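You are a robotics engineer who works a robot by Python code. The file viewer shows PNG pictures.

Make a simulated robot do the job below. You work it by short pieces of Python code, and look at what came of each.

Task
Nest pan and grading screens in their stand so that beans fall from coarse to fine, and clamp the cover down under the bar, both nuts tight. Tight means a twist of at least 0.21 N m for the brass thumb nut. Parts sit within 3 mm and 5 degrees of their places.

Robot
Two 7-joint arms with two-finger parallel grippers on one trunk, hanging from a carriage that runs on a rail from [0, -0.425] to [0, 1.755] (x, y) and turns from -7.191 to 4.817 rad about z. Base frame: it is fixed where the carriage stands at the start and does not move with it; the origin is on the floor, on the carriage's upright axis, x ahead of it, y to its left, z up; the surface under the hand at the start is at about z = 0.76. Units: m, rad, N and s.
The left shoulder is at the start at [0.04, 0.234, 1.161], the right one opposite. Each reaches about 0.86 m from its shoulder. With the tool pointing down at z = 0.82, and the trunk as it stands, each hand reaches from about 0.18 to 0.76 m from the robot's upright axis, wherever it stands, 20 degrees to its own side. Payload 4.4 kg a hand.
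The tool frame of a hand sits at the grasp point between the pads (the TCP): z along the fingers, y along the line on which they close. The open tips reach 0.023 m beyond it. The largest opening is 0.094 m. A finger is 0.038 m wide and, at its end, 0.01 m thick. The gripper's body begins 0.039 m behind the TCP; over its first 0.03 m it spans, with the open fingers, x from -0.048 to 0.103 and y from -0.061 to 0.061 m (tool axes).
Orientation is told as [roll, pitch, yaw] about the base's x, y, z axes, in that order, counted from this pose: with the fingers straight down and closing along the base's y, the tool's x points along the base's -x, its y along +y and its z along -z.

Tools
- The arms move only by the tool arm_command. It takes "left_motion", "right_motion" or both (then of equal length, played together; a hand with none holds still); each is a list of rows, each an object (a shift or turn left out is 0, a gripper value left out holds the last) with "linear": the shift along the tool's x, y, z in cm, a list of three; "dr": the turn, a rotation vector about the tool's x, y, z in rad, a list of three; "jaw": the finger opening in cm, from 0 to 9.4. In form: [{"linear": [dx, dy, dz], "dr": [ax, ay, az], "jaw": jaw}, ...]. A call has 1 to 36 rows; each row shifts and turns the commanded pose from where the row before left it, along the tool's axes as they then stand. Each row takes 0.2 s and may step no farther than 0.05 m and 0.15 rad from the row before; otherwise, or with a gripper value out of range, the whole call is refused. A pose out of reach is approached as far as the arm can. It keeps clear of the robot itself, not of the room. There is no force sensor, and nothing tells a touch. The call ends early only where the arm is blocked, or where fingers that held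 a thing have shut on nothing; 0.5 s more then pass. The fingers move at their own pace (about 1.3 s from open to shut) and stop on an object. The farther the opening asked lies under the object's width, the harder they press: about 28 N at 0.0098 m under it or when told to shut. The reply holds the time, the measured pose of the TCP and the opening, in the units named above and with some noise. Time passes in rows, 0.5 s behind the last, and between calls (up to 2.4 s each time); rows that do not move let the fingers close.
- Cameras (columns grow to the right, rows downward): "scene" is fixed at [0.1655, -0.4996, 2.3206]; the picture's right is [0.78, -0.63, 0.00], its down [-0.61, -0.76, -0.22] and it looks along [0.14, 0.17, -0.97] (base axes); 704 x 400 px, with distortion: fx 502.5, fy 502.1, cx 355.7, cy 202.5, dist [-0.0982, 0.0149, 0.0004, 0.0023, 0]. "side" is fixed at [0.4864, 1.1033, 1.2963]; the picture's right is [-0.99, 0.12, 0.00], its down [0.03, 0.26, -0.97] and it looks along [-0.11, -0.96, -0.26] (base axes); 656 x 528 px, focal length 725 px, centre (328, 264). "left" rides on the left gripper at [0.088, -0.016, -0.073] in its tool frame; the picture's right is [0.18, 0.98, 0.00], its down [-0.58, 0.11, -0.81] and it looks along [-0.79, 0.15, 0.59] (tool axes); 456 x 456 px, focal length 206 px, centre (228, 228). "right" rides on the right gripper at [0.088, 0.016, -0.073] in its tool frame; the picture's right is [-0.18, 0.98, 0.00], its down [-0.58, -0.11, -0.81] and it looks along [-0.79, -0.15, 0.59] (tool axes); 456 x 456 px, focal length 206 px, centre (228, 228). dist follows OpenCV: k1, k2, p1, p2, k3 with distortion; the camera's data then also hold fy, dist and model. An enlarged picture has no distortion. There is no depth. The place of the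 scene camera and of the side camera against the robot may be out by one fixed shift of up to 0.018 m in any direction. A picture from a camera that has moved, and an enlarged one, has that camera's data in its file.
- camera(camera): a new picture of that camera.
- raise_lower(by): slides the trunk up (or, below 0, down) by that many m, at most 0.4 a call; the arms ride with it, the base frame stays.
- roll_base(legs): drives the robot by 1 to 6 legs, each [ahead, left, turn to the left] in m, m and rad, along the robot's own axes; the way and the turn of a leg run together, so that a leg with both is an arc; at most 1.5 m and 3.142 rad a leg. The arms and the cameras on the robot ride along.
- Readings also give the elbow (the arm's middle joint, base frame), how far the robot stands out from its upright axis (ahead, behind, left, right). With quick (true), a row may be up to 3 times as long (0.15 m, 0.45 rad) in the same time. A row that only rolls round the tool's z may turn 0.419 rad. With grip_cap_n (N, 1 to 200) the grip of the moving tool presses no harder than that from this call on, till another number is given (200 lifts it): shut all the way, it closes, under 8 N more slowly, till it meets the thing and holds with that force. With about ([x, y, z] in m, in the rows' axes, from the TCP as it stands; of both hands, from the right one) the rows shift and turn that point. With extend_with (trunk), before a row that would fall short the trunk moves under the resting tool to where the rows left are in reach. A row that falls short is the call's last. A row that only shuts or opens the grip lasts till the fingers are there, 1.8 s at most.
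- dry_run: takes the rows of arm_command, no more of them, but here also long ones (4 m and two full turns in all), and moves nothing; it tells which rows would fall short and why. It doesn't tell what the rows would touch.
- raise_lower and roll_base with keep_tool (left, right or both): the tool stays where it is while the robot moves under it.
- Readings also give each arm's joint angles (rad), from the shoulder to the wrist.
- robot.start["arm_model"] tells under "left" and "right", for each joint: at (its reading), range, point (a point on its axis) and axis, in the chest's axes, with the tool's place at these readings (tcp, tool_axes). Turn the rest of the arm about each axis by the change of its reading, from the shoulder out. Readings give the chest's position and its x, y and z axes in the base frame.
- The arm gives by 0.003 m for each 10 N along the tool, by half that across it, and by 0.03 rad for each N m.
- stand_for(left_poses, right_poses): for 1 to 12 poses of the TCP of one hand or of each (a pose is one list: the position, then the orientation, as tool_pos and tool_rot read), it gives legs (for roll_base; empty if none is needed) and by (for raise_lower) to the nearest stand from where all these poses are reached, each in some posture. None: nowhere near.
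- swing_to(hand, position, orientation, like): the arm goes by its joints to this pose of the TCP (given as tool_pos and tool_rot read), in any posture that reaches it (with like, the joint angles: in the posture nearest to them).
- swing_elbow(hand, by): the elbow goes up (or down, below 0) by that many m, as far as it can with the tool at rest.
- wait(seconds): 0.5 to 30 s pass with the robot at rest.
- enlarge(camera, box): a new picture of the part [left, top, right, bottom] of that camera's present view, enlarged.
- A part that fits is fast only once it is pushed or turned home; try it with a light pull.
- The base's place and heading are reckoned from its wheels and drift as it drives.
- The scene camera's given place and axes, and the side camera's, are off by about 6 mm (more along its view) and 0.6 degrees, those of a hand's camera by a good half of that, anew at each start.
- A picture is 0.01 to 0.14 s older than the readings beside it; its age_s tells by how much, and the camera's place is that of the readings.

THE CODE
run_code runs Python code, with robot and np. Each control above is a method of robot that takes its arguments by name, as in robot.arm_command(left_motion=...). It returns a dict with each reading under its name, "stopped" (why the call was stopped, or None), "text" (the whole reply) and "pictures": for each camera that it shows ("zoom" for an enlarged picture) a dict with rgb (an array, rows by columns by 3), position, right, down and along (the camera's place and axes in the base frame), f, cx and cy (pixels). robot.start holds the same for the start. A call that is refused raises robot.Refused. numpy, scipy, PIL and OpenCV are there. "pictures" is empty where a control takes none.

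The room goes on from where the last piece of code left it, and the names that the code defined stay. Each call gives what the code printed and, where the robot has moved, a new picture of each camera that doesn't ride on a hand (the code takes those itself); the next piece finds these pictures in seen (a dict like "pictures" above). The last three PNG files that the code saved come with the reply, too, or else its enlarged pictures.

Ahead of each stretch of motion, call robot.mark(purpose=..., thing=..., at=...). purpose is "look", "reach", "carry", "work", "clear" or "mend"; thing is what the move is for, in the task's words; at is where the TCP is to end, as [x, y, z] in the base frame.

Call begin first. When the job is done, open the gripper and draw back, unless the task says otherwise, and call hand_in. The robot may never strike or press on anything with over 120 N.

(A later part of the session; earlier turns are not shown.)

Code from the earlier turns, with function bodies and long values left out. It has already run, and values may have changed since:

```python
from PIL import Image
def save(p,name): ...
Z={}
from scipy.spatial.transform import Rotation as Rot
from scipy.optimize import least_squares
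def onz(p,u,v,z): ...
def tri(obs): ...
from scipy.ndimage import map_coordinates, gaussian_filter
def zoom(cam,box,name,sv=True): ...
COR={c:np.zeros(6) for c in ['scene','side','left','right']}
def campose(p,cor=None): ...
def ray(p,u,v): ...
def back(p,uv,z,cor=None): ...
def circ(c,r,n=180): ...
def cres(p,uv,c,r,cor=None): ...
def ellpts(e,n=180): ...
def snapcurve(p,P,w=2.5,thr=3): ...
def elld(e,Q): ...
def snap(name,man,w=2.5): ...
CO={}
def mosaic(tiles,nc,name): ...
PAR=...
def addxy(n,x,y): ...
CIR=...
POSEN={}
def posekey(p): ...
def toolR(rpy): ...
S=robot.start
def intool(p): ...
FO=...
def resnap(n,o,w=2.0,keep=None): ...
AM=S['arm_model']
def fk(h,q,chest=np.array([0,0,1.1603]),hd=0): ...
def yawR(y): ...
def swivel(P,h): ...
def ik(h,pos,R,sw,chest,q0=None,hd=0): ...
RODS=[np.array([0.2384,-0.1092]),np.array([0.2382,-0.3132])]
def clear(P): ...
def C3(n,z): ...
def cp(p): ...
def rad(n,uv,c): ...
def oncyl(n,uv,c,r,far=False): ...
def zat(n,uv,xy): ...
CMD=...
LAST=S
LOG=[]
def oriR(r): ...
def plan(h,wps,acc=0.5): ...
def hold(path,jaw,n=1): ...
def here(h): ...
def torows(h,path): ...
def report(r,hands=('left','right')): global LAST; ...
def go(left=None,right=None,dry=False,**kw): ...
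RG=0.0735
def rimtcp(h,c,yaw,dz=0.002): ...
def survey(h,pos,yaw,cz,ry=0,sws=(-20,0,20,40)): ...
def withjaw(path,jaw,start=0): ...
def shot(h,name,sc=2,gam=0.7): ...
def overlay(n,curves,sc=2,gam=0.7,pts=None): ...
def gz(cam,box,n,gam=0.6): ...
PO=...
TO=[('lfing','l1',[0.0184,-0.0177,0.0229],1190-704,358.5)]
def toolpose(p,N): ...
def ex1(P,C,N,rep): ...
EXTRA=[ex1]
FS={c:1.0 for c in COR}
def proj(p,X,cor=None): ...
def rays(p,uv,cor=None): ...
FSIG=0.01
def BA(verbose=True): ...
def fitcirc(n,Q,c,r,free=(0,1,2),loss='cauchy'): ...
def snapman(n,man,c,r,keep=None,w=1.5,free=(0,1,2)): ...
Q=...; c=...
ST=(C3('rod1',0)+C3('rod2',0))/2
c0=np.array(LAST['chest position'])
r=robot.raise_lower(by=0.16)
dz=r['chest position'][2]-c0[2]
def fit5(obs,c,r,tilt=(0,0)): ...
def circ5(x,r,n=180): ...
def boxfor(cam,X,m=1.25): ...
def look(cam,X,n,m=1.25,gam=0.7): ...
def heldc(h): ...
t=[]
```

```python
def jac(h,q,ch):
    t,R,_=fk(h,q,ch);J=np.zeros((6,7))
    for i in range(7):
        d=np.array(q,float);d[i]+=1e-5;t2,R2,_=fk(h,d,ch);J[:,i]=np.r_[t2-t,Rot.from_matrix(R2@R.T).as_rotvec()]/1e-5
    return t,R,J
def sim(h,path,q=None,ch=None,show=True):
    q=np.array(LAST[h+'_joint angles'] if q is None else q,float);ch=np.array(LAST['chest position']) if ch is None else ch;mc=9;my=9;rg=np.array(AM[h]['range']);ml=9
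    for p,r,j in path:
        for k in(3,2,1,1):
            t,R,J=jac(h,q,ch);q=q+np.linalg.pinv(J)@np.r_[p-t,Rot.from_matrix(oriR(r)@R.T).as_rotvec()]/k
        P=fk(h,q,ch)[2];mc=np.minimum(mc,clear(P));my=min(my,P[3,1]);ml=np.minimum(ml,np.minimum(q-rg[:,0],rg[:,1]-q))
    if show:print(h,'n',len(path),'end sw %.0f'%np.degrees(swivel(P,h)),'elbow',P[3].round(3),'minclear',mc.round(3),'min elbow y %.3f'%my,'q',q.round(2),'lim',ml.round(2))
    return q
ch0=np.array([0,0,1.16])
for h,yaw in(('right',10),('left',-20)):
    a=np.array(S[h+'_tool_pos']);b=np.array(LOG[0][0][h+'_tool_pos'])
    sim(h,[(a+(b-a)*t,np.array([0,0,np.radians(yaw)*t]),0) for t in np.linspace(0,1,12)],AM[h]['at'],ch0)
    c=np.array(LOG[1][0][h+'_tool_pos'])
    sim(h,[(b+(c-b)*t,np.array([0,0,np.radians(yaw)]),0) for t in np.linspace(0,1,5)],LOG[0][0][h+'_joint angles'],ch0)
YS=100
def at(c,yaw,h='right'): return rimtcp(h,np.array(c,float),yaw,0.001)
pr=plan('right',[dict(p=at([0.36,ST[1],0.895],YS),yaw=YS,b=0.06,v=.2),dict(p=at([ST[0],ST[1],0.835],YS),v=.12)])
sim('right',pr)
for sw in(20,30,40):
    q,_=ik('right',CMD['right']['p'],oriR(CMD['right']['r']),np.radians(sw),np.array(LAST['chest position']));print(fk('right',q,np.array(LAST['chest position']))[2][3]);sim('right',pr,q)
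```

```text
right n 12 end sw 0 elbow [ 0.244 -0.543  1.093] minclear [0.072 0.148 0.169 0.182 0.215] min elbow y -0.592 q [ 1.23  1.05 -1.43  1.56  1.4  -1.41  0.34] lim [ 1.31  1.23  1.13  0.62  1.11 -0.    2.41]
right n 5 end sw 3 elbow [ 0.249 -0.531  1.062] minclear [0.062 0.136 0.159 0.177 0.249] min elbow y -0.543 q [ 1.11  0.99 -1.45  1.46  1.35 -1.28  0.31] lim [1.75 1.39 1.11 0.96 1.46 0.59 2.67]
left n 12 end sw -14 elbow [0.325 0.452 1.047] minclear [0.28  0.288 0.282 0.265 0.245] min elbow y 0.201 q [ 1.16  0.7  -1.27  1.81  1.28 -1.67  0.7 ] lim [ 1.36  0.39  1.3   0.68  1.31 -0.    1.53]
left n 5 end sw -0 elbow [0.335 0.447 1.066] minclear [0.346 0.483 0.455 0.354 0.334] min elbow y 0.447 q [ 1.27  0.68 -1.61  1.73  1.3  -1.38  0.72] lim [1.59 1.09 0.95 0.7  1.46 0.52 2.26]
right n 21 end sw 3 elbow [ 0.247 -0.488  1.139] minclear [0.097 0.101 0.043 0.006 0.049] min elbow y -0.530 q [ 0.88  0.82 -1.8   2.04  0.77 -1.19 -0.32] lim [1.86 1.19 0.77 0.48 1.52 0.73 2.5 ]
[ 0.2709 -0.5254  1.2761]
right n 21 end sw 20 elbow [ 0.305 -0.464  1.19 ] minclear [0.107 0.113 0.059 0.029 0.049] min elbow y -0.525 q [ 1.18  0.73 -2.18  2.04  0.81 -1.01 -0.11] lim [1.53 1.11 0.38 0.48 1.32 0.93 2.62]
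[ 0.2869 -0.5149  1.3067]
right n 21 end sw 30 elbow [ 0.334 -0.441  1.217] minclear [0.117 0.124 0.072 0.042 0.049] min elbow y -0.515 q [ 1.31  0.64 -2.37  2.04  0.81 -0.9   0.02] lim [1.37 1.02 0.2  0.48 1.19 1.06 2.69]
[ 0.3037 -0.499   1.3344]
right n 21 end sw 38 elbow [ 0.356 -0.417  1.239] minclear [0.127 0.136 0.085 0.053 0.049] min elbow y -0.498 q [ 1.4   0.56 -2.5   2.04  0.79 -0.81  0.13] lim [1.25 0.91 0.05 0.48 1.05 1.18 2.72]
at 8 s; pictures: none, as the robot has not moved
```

```python
robot.mark(purpose='carry',thing='pan',at=[float(x) for x in at([ST[0],ST[1],0.813],YS)])
r=robot.swing_elbow(hand='right',by=0.085);report(r)
pr=plan('right',[dict(p=at([0.36,ST[1],0.895],YS),yaw=YS,b=0.05,v=.2),dict(p=at([0.285,ST[1],0.85],YS),v=.14)])
pl=plan('left',[dict(p=[0.53,0.41,1.08],v=.15)])
sim('right',pr);sim('left',pl)
r=go(right=pr,left=pl)
X=circ(heldc('right'),PAR['R'],60);RING=circ([ST[0],ST[1],0.7815],PAR['R'],60);t=[]
for cam in('side','scene'):look(cam,np.r_[X,RING],'p'+cam);t.append(overlay('p'+cam,[X,RING],1))
mosaic(t,2,'m1.png');shot('right','r3');Image.fromarray(overlay('r3',[X,RING])).save('m2.png')
```

```text
t 9.6 stopped None chest [-0.0012, -0.0005, 1.3231] out [0.593, 0.094, 0.516, 0.596]
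left pos [0.5134, 0.182, 0.9931] err mm [-0.3 -0.4  0.4] rot [0.004, 0.0, -0.353] yawcmd -0.349 grip 0.005 
   q [1.267, 0.682, -1.621, 1.721, 1.295, -1.372, 0.721] elbow [0.3304, 0.4475, 1.2271] sw 0 rodclear [0.404 0.499 0.466 0.358 0.338]
right pos [0.5368, -0.4148, 0.9594] err mm [ 0.2 -0.2  0.4] rot [-0.003, 0.003, 0.173] yawcmd 0.175 grip 0.0053 
   q [1.574, 0.922, -2.189, 1.454, 1.653, -0.965, 0.333] elbow [0.286, -0.518, 1.3069] sw 29 rodclear [0.191 0.221 0.228 0.226 0.249]
right n 19 end sw 30 elbow [ 0.344 -0.437  1.238] minclear [0.131 0.14  0.099 0.076 0.083] min elbow y -0.517 q [ 1.37  0.63 -2.34  1.95  0.96 -0.86 -0.12] lim [1.4  1.02 0.23 0.56 1.21 1.05 2.68]
left n 10 end sw 3 elbow [0.238 0.55  1.288] minclear [0.405 0.504 0.472 0.367 0.347] min elbow y 0.452 q [ 1.39  1.08 -1.55  1.62  1.48 -1.44  0.2 ] lim [1.58 1.1  0.95 0.77 1.38 0.57 2.3 ]
t 13.9 stopped None chest [0.0, -0.0005, 1.3202] out [0.583, 0.094, 0.62, 0.538]
left pos [0.53, 0.4095, 1.0819] err mm [ 0.  -0.5  1.9] rot [0.004, 0.0, -0.353] yawcmd -0.349 grip 0.005 
   q [1.398, 1.087, -1.552, 1.634, 1.478, -1.443, 0.199] elbow [0.2394, 0.5517, 1.2855] sw 3 rodclear [0.403 0.607 0.61  0.567 0.547]
right pos [0.3574, -0.2012, 0.851] err mm [ 0.  -1.3  0. ] rot [0.001, -0.003, 1.746] yawcmd 1.745 grip 0.0053 
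   q [1.257, 0.709, -2.171, 1.96, 0.948, -0.972, -0.22] elbow [0.3239, -0.4572, 1.2108] sw 21 rodclear [0.118 0.126 0.084 0.065 0.084]
at 14 s; pictures: scene, side, m1.png, m2.png
```

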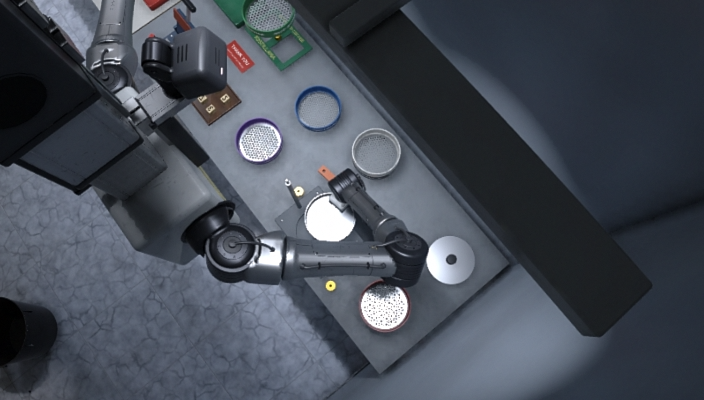

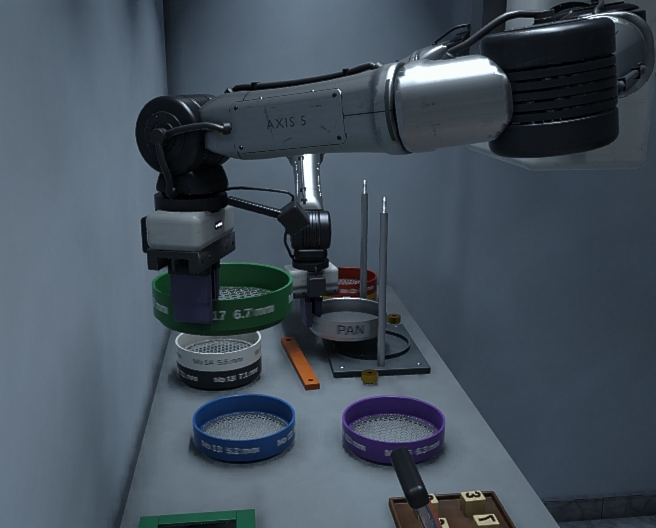

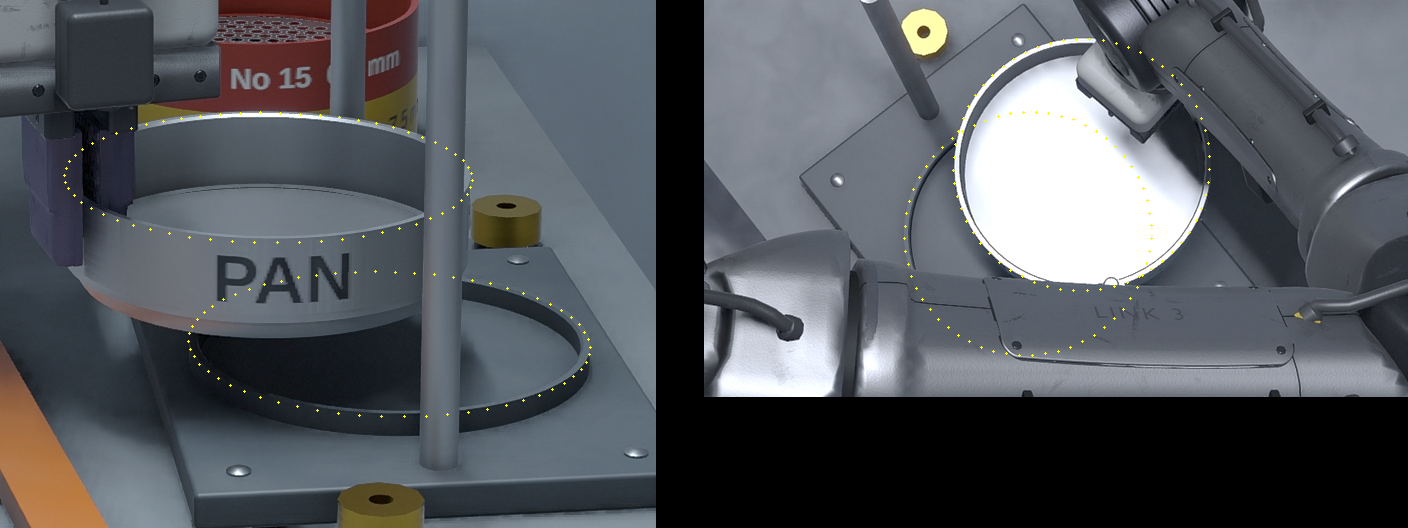

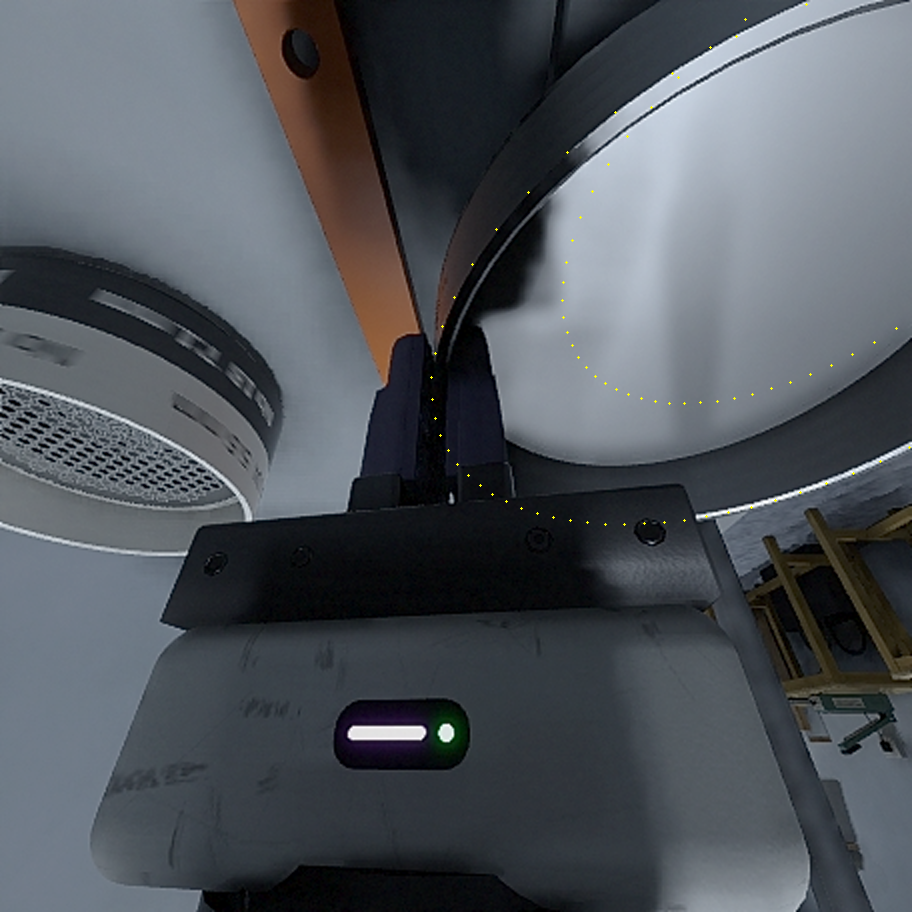

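```python
def snapX(n,X,mask,w):
    p=Z[n];P=proj(p,X,cp(p));Q=snapcurve(p,P,w,4)
    if len(Q)==0:return Q
    i=np.linalg.norm(Q[:,None]-P[None],axis=2).argmin(1);return Q[mask[i]]
def arc(*rs,n=180):
    a=np.arange(n)*360/n;m=np.zeros(n,bool)
    for lo,hi in rs:m|=((a-lo)%360)<=(hi-lo)
    return m
def measure(views,c,r=None,level=False,ws=(3,2,1.2),png='m1.png',extra=[]):
    r=r or PAR['R'];x=np.r_[c,0,0]
    for w in ws:
        obs=[(n,snapX(n,circ5(x,r),m,w)) for n,m in views];obs=[o for o in obs if len(o[1])]
        if level:
            f=lambda y:np.concatenate([cres(Z[n],Q,np.r_[y,c[2]][:3],r,cp(Z[n])) for n,Q in obs])
            s=least_squares(f,x[:3 if len(obs)>1 else 2],loss='soft_l1',f_scale=.4,x_scale=.001);x[:len(s.x)]=s.x;e=np.median(abs(s.fun))
        else:x,e=fit5(obs,x[:3],r,x[3:])
    print('fit',x,'med res %.2f'%e,[len(Q) for _,Q in obs])
    t=[overlay(n,[circ5(x,r,45)]+extra,1,pts=Q) for n,Q in obs]
    if png:mosaic(t,2,png)
    return x
xp=measure([('pside',arc((60,300))),('pscene',arc((60,230),(260,320)))],heldc('right'));print(heldc('right'))
xr=measure([('b',arc((0,360))),('s_stand1',arc((0,360))),('s_stand2',arc((0,360)))],[ST[0],ST[1],0.7815],level=True,png='m2.png',ws=(1.5,1.2))
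look('scene',circ(C3('green2','z1'),PAR['R']),'bs');look('side',circ(C3('green2','z1'),PAR['R']),'bd')
xb=measure([('bd',arc((0,360))),('bs',arc((0,360)))],C3('green2',0.8),level=True,png='m3.png')
print('bar hole seen',back(Z['r3'],[150.5,26.5],PAR['zbar']),C3('bar_hole_far','zbar'))
```

```text
fit [ 0.2855 -0.213   0.8508 -0.0008  0.011 ] med res 0.17 [83, 105]
[ 0.285  -0.2127  0.85  ]
fit [ 0.238  -0.2121  0.7828  0.      0.    ] med res 0.21 [93, 124, 107]
fit [0.4892 0.1131 0.8    0.     0.    ] med res 0.23 [168, 179]
bar hole seen [[ 0.3969 -0.2682  0.772 ]] [ 0.3979 -0.2674  0.772 ]
at 14 s; pictures: m1.png, m2.png, m3.png
```

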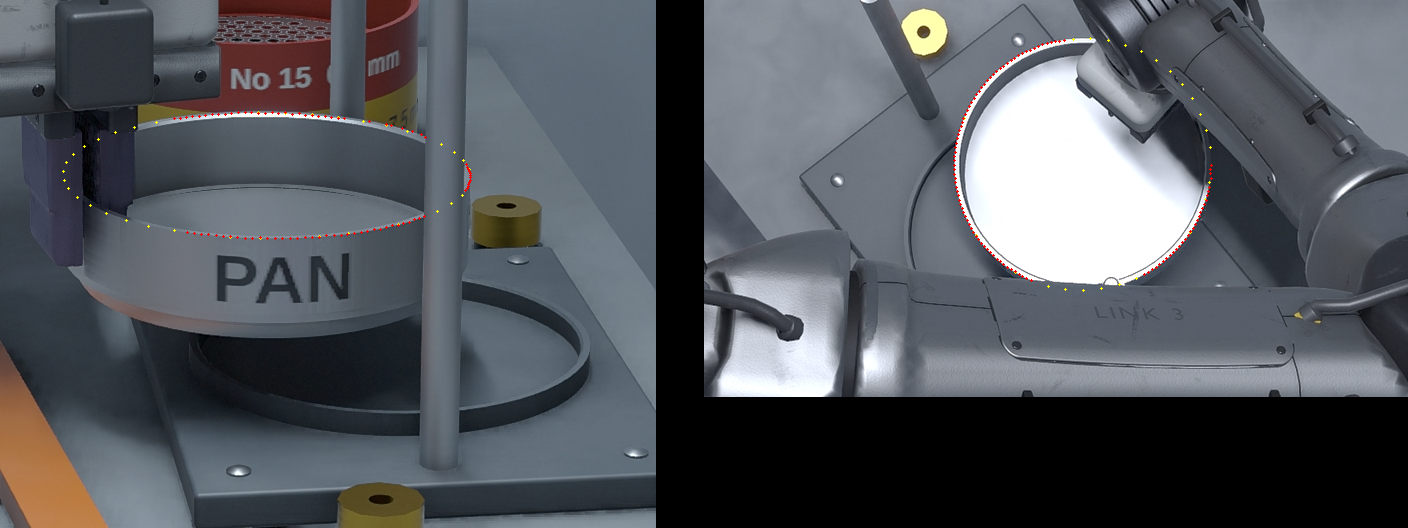

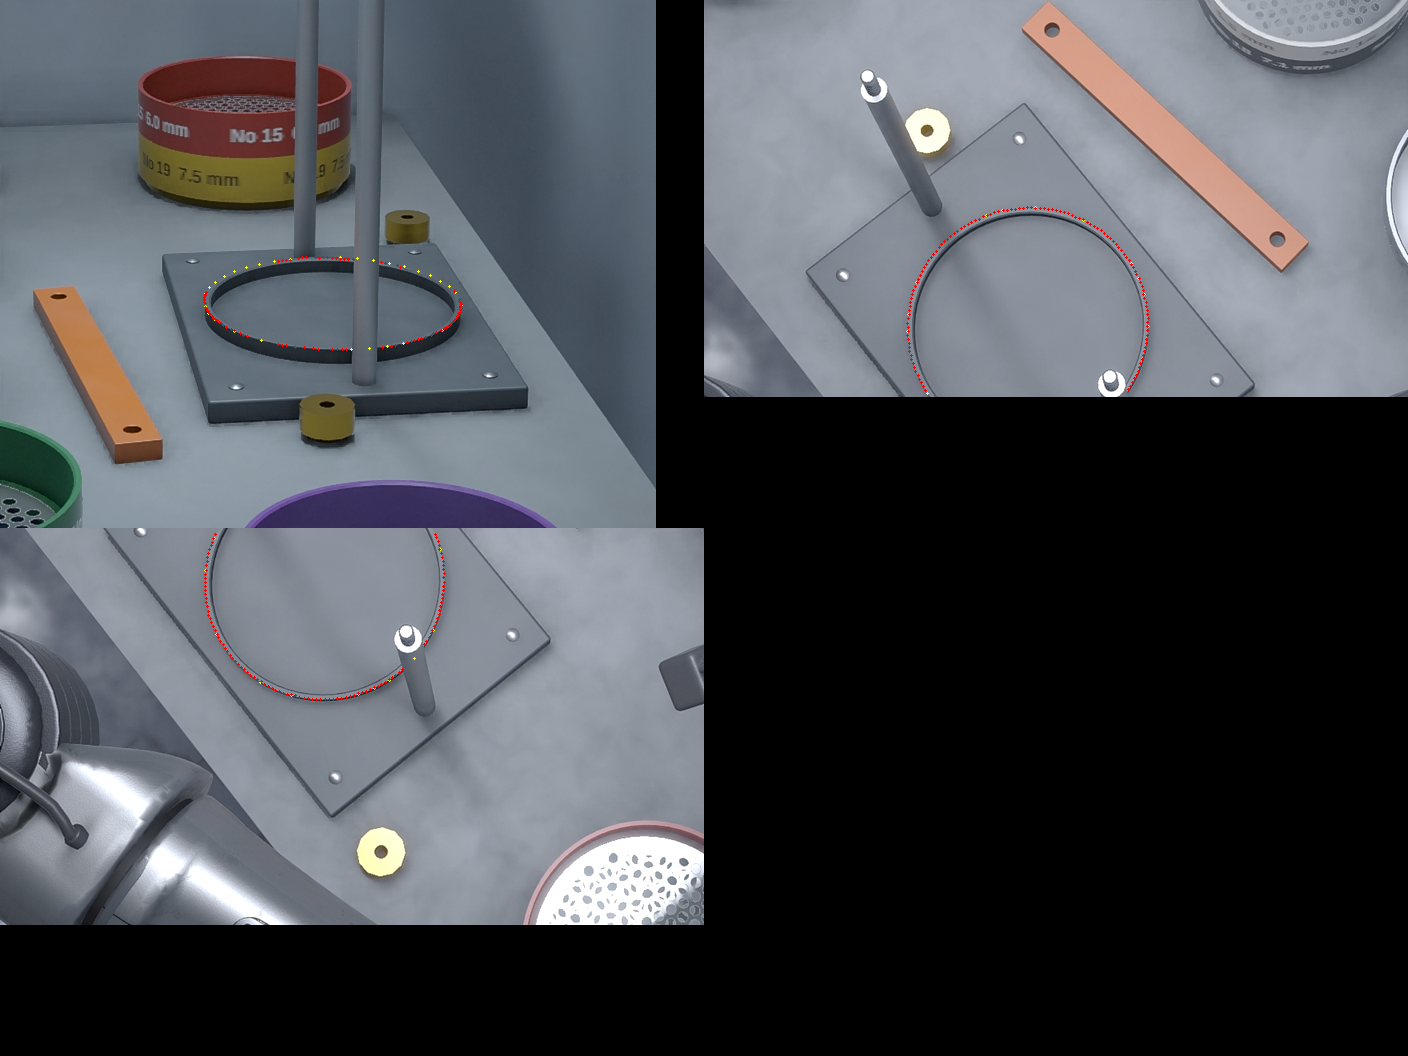

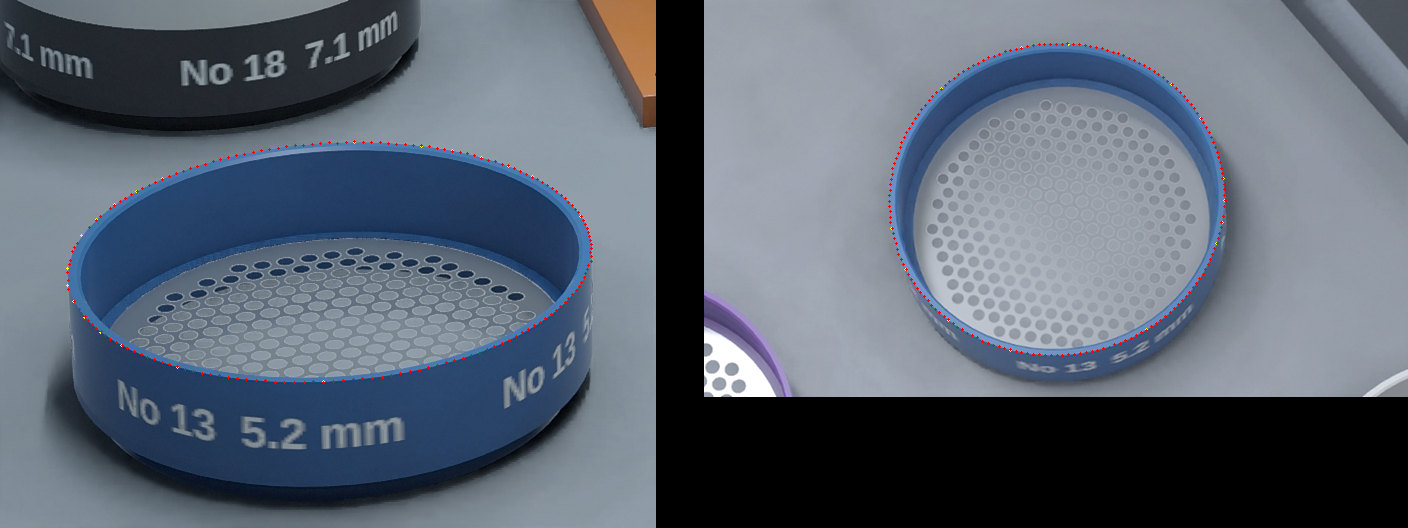

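```python
TG=np.array([0.2375,-0.2118])
pr=plan('right',[dict(p=at([*TG,0.836],YS),b=0.008,v=.1),dict(p=at([*TG,0.811],YS),v=.04)])
r=go(right=pr)
def standview(z,tag='p'):
    X=circ([0.238,-0.2121,z],PAR['R'],60)
    for cam in('side','scene'):look(cam,np.r_[X,X-[0,0,.05]],tag+cam,1.15)
standview(0.812)
xp=measure([('pside',arc((60,300))),('pscene',arc((60,200),(290,320)))],heldc('right')+[0.0005,-0.0003,0.001]);print(heldc('right'))
```

```text
t 15.5 stopped None chest [0.0002, -0.0008, 1.3204] out [0.583, 0.094, 0.62, 0.537]
right pos [0.3094, -0.1994, 0.814] err mm [-0.5 -0.4  2. ] rot [0.003, 0.001, 1.746] yawcmd 1.745 grip 0.0053 
   q [1.133, 0.703, -2.185, 1.976, 0.782, -0.979, -0.11] elbow [0.3056, -0.4593, 1.1759] sw 20 rodclear [0.096 0.101 0.053 0.03  0.048]
fit [ 0.2386 -0.2112  0.8124 -0.0011 -0.0059] med res 0.22 [46, 71]
[ 0.2375 -0.2118  0.811 ]
at 16 s; pictures: scene, side, m1.png
```

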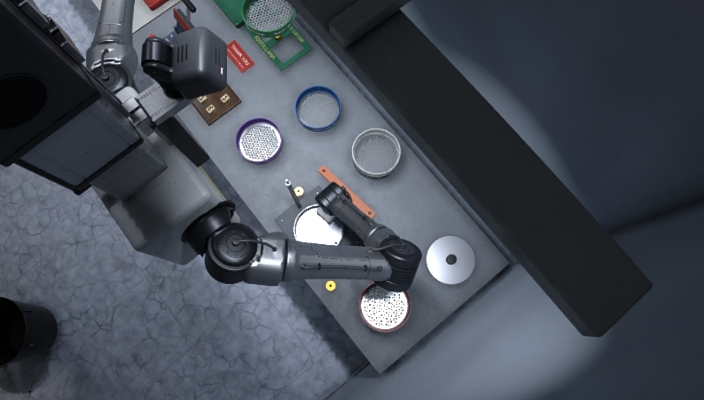

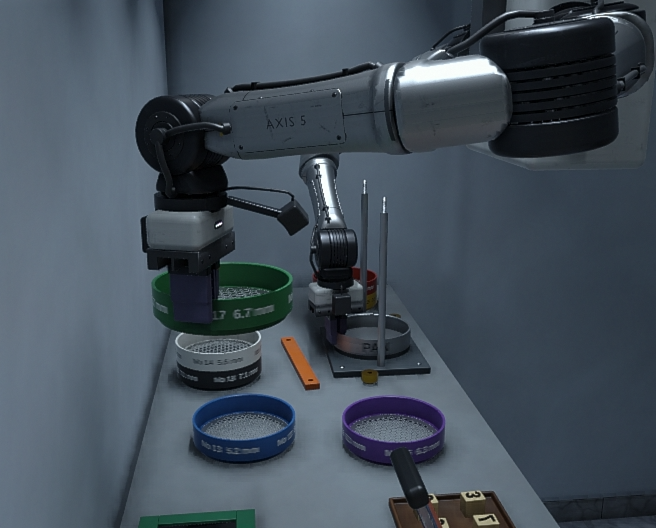

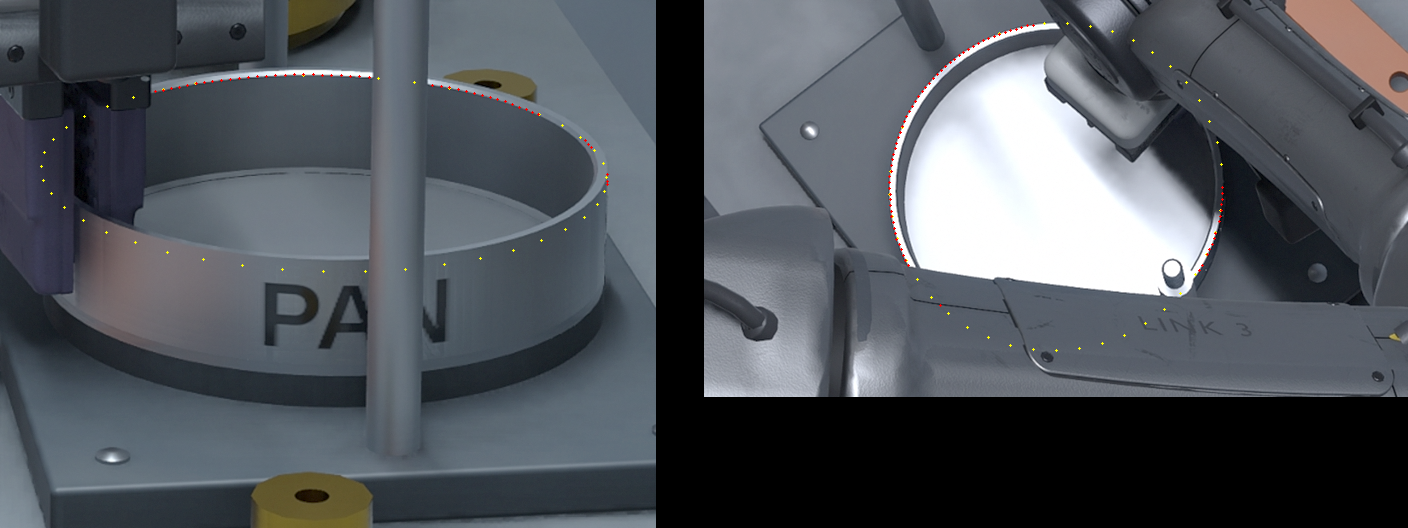

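```python
xp=measure([('pside',arc((60,300))),('pscene',arc((60,200),(290,320)))],[0.238,-0.2118,0.8146],png=None)
assert abs(xp[2]-0.8145)<0.0015
JO=2.6
def leave(h,dx=0.07,up=0.045):
    """open, rise over the rim and draw out of the stand"""
    p=CMD[h]['p'];return [dict(p=p+[0,0,up],b=0.02,v=.12),dict(p=p+[dx,0,up+0.025],b=0.04)]
cb=np.array([0.4892,0.1131,0.7995]);YB=30;g=at(cb,YB)
robot.mark(purpose='clear',thing='pan',at=[float(x) for x in CMD['right']['p']])
go(right=hold([here('right')],JO)[1:])
robot.mark(purpose='reach',thing='blue 5.2 mm screen',at=[float(x) for x in g])
pr=plan('right',leave('right')+[dict(p=g+[0,0,.085],yaw=YB,b=0.045),dict(p=g,v=.09)])
sim('right',pr)
r=go(right=hold(pr,0))
standview(0.8145)
xp=measure([('pside',arc((0,360))),('pscene',arc((0,360)))],xp[:3]);Image.fromarray(shot('right','t')).save('m2.png')
```

```text
fit [ 0.2384 -0.2119  0.815  -0.0011 -0.0002] med res 0.17 [93, 73]
t 16.5 stopped None chest [0.0, -0.0006, 1.3202] out [0.583, 0.094, 0.62, 0.538]
right pos [0.3092, -0.1998, 0.8119] err mm [-0.7 -0.8 -0.1] rot [0.003, 0.001, 1.746] yawcmd 1.745 grip 0.0265 
   q [1.129, 0.705, -2.185, 1.972, 0.777, -0.976, -0.11] elbow [0.3039, -0.4574, 1.1754] sw 20 rodclear [0.096 0.1   0.053 0.029 0.049]
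right n 21 end sw -2 elbow [ 0.355 -0.178  1.124] minclear [0.066 0.059 0.055 0.03  0.048] min elbow y -0.469 q [ 1.03 -0.07 -1.81  0.82  1.27 -1.08  0.51] lim [1.66 0.33 0.38 0.44 1.58 0.81 2.37]
t 22.0 stopped None chest [0.0, -0.0005, 1.3197] out [0.583, 0.094, 0.62, 0.296]
right pos [0.5258, 0.0495, 0.8003] err mm [-0.1  0.1 -0.2] rot [0.001, 0.001, 0.526] yawcmd 0.524 grip 0.0054 
   q [1.037, -0.072, -1.817, 0.822, 1.279, -1.079, 0.51] elbow [0.3571, -0.1782, 1.1221] sw -2 rodclear [0.066 0.059 0.084 0.136 0.261]
fit [ 0.2383 -0.2119  0.8149 -0.0002  0.0002] med res 0.20 [132, 124]
at 22 s; pictures: scene, side, m1.png, m2.png
```

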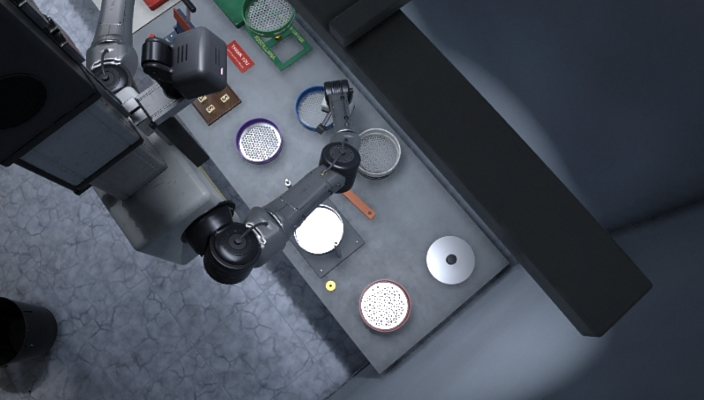

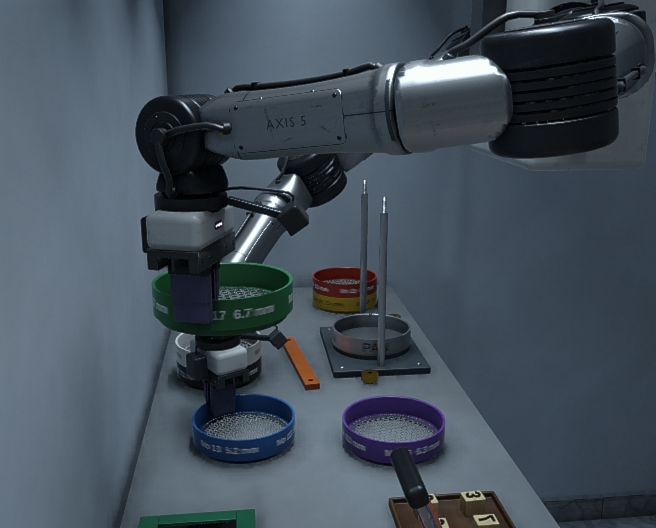

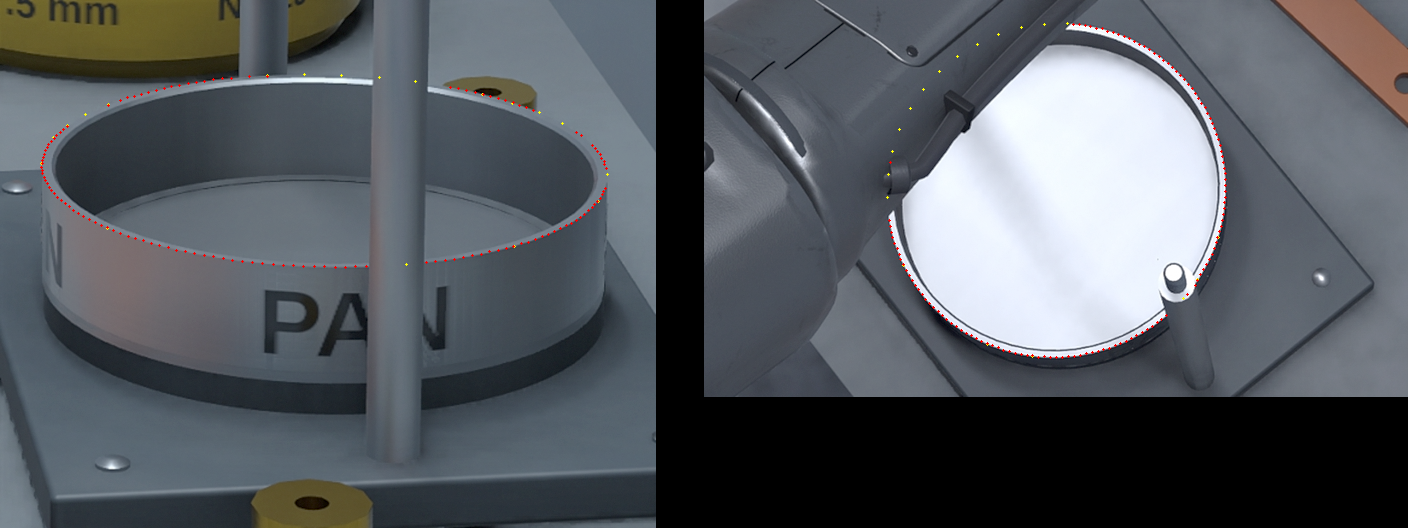

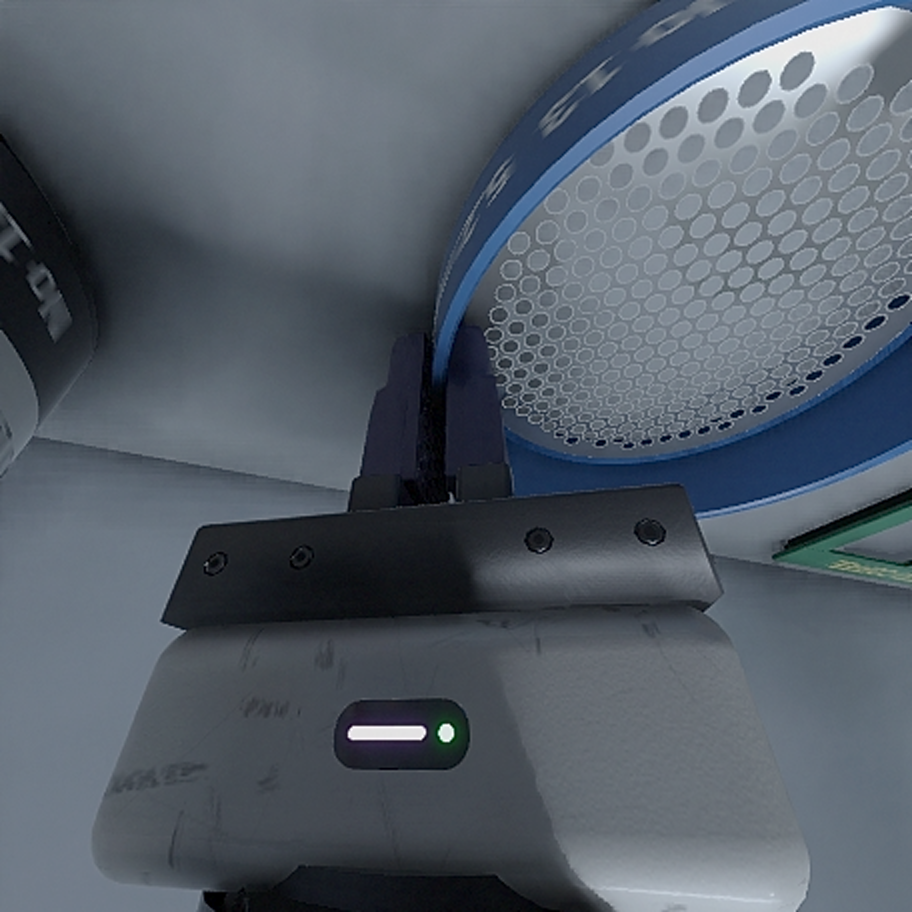

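```python
def sim(h,path,q=None,ch=None,show=True,need=None):
    q=np.array(LAST[h+'_joint angles'] if q is None else q,float);ch=np.array(LAST['chest position']) if ch is None else ch;mc=9;my=9;rg=np.array(AM[h]['range']);ml=9
    for p,r,j in path:
        for k in(3,2,1,1):
            t,R,J=jac(h,q,ch);q=q+np.linalg.pinv(J)@np.r_[p-t,Rot.from_matrix(oriR(r)@R.T).as_rotvec()]/k
        P=fk(h,q,ch)[2];mc=np.minimum(mc,clear(P));my=min(my,P[3,1]);ml=np.minimum(ml,np.minimum(q-rg[:,0],rg[:,1]-q))
    if show:print('SIM',h,'n',len(path),'end sw %.0f'%np.degrees(swivel(P,h)),'elbow',P[3].round(3),'minclear',mc.round(3),'min elbow y %.3f'%my,'q',q.round(2),'lim',ml.round(2))
    if need is not None: assert mc.min()>need and my>-0.595
    return q
def loadclear(h,path):
    C=np.array([p+oriR(r)@np.array([0,RG*(1 if h=='right' else -1),0]) for p,r,j in path]);C=np.concatenate([np.linspace(a,b,5) for a,b in zip(C[:-1],C[1:])])
    d=min(np.linalg.norm(C[:,:2]-c,axis=1).min() for c in RODS)-0.0764-0.007;print('load to rods %.3f'%d,'max x %.3f'%(C[:,0].max()+.0764));assert d>0.012
TOP=xp[:3].copy();PITCH=0.032
zs=TOP[2]+PITCH
p0=CMD['right']['p']
pr=plan('right',[dict(p=[p0[0],p0[1],0.9],b=0.05,v=.16),dict(p=at([0.37,TG[1],0.9],YS),yaw=YS,b=0.06,v=.21),dict(p=at([*TG,zs+0.018],YS),v=.13)])
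sim('right',pr,need=0.024);loadclear('right',pr)
robot.mark(purpose='carry',thing='blue 5.2 mm screen',at=[float(x) for x in at([*TG,zs],YS)])
r=go(right=pr)
def coarse(views,c,r=None,span=0.003):
    r=r or PAR['R'];G=[]
    for n,m in views:
        im=gaussian_filter(Z[n]['rgb'].astype(float),(1,1,0));G.append((np.gradient(im,axis=1),np.gradient(im,axis=0)))
    g=np.arange(-span,span+1e-6,0.0005);D=np.array(np.meshgrid(g,g,g)).reshape(3,-1).T;sc=np.zeros(len(D))
    for (n,m),(gx,gy) in zip(views,G):
        p=Z[n];H,W=gx.shape[:2]
        for rr in(r,r-0.0032):
            X=circ(c,rr);P=proj(p,X,cp(p));T=np.roll(P,-1,0)-np.roll(P,1,0);N=np.c_[T[:,1],-T[:,0]];N/=np.linalg.norm(N,axis=1)[:,None]
            J=np.stack([(proj(p,X+e*1e-3,cp(p))-P)/1e-3 for e in np.eye(3)],2)[m];U=P[m][None]+np.einsum('nik,dk->dni',J,D)
            u=np.clip(U[...,0].astype(int),0,W-1);v=np.clip(U[...,1].astype(int),0,H-1)
            sc+=np.minimum(np.linalg.norm(gx[v,u]*N[m][None,:,0,None]+gy[v,u]*N[m][None,:,1,None],axis=2),8).sum(1)
    return np.array(c)+D[sc.argmax()]
def held(h,png='m1.png'):
    c=heldc(h);standview(c[2]);V=[('pside',arc((60,300))),('pscene',arc((60,200),(290,320)) if h=='right' else arc((100,300)))]
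    c1=coarse(V,c);x=measure(V,c1,ws=(2.5,1.5,1.2),png=png);print('expected',c,'coarse',c1,'top',TOP);return x
xh=held('right')
```

```text
SIM right n 21 end sw 17 elbow [ 0.299 -0.478  1.198] minclear [0.074 0.067 0.066 0.027 0.048] min elbow y -0.478 q [ 1.19  0.78 -2.12  2.12  0.83 -1.09 -0.13] lim [1.64 0.35 0.44 0.39 1.56 0.79 2.37]
load to rods 0.018 max x 0.566
t 26.6 stopped None chest [-0.0001, -0.0005, 1.3205] out [0.583, 0.094, 0.62, 0.556]
right pos [0.3094, -0.1994, 0.8669] err mm [-0.5 -0.4  1. ] rot [0.006, 0.002, 1.742] yawcmd 1.745 grip 0.0054 
   q [1.192, 0.775, -2.128, 2.117, 0.838, -1.086, -0.129] elbow [0.3004, -0.4741, 1.2001] sw 17 rodclear [0.119 0.127 0.066 0.027 0.048]
fit [ 0.2376 -0.2117  0.8658 -0.002  -0.001 ] med res 0.20 [106, 79]
expected [ 0.2375 -0.2118  0.8649] coarse [ 0.238  -0.2113  0.8654] top [ 0.2383 -0.2119  0.8149]
at 27 s; pictures: scene, side, m1.png
```

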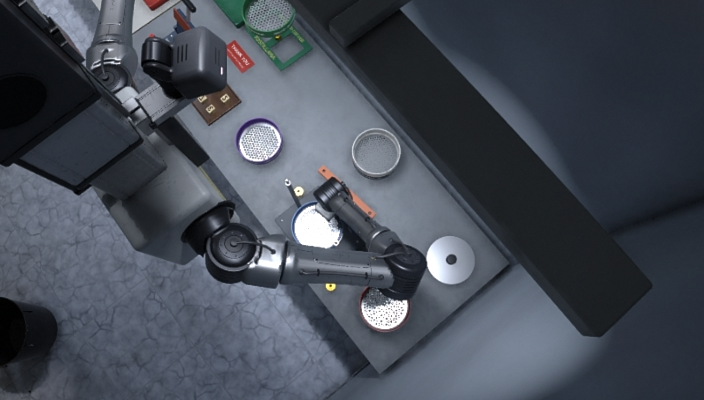

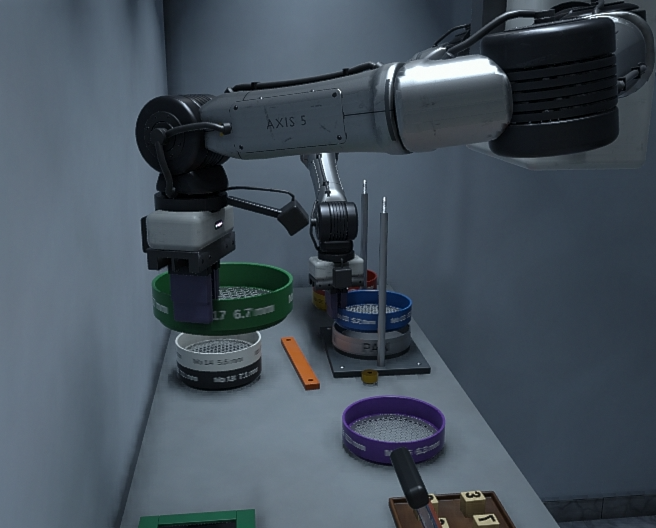

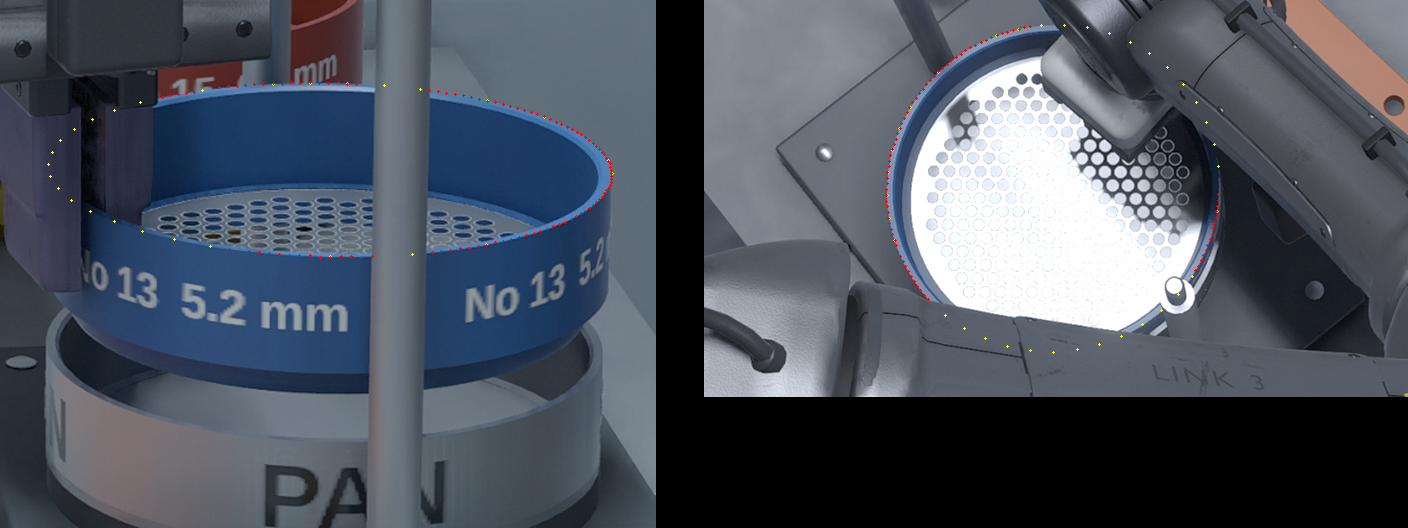

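```python
SC=np.array([0.2381,-0.2120])
def seat(h,xh,thing):
    tg=(SC+TOP[:2])/2;d=np.r_[tg-xh[:2],TOP[2]+PITCH-0.0008-xh[2]];print('seat by',d);assert abs(d[:2]).max()<0.005
    p=CMD[h]['p'];go(**{h:plan(h,[dict(p=p+d*[1,1,.35],v=.05,b=.003),dict(p=p+d,v=.035)])})
    standview(TOP[2]+PITCH);V=[('pside',arc((60,300))),('pscene',arc((60,200),(290,320)) if h=='right' else arc((100,300)))]
    x=measure(V,coarse(V,np.r_[tg,TOP[2]+PITCH]),ws=(2,1.5,1.2),png='m0.png')
    assert abs(x[2]-TOP[2]-PITCH)<0.0012 and abs(x[3:]).max()<0.012,'not seated'
    robot.mark(purpose='clear',thing=thing,at=[float(v) for v in CMD[h]['p']])
    go(**{h:hold([here(h)],JO)[1:]});return x
def checktop(x):
    global TOP
    standview(x[2]);x=measure([('pside',arc((0,360))),('pscene',arc((0,360)))],x[:3],ws=(2,1.5,1.2));TOP=x[:3].copy()
look('scene',circ(C3('white','z2'),PAR['R']),'bs');cw=measure([('bs',arc((0,360)))],C3('white','z2'),level=True,png=None,ws=(1.5,1.2))[:3]
x=seat('right',xh,'blue 5.2 mm screen')
YW=15;g=at(cw,YW)
robot.mark(purpose='reach',thing='white 5.6 mm screen',at=[float(v) for v in g])
pr=plan('right',leave('right')+[dict(p=g+[0,0,.075],yaw=YW,b=0.04),dict(p=g,v=.09)])
sim('right',pr,need=0.024)
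r=go(right=hold(pr,0))
checktop(x);Image.fromarray(shot('right','t')).save('m2.png')
```

```text
fit [ 0.5321 -0.1347  0.8318  0.      0.    ] med res 0.19 [180]
seat by [ 0.0006 -0.0002 -0.0197]
t 27.6 stopped None chest [0.0, -0.0006, 1.3205] out [0.583, 0.094, 0.62, 0.551]
right pos [0.3108, -0.2003, 0.8475] err mm [ 0.3 -1.   1.2] rot [0.004, 0.002, 1.742] yawcmd 1.745 grip 0.0054 
   q [1.155, 0.757, -2.129, 2.066, 0.813, -1.056, -0.134] elbow [0.2999, -0.4716, 1.1897] sw 17 rodclear [0.11  0.116 0.06  0.027 0.049]
fit [ 0.2389 -0.2117  0.8468 -0.0008 -0.0005] med res 0.19 [109, 77]
t 28.4 stopped None chest [0.0, -0.0006, 1.3204] out [0.583, 0.094, 0.62, 0.551]
right pos [0.3099, -0.2003, 0.846] err mm [-0.6 -1.  -0.3] rot [0.004, 0.002, 1.742] yawcmd 1.745 grip 0.0264 
   q [1.154, 0.756, -2.129, 2.065, 0.81, -1.056, -0.134] elbow [0.298, -0.4725, 1.1897] sw 17 rodclear [0.11  0.116 0.059 0.027 0.049]
SIM right n 21 end sw 10 elbow [ 0.346 -0.392  1.169] minclear [0.073 0.075 0.062 0.027 0.048] min elbow y -0.483 q [ 1.13  0.51 -1.81  1.24  1.32 -1.03  0.58] lim [1.63 0.91 0.44 0.36 1.53 0.87 2.37]
t 33.9 stopped None chest [0.0, -0.0005, 1.32] out [0.608, 0.094, 0.621, 0.471]
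right pos [0.5501, -0.2062, 0.834] err mm [-1.  -0.5  1.2] rot [0.0, 0.003, 0.262] yawcmd 0.262 grip 0.005 
   q [1.141, 0.511, -1.824, 1.243, 1.328, -1.026, 0.586] elbow [0.3472, -0.392, 1.1729] sw 11 rodclear [0.074 0.076 0.101 0.14  0.26 ]
fit [ 0.2388 -0.2118  0.8467 -0.0001 -0.0003] med res 0.19 [167, 97]
at 34 s; pictures: scene, side, m0.png, m1.png, m2.png
```

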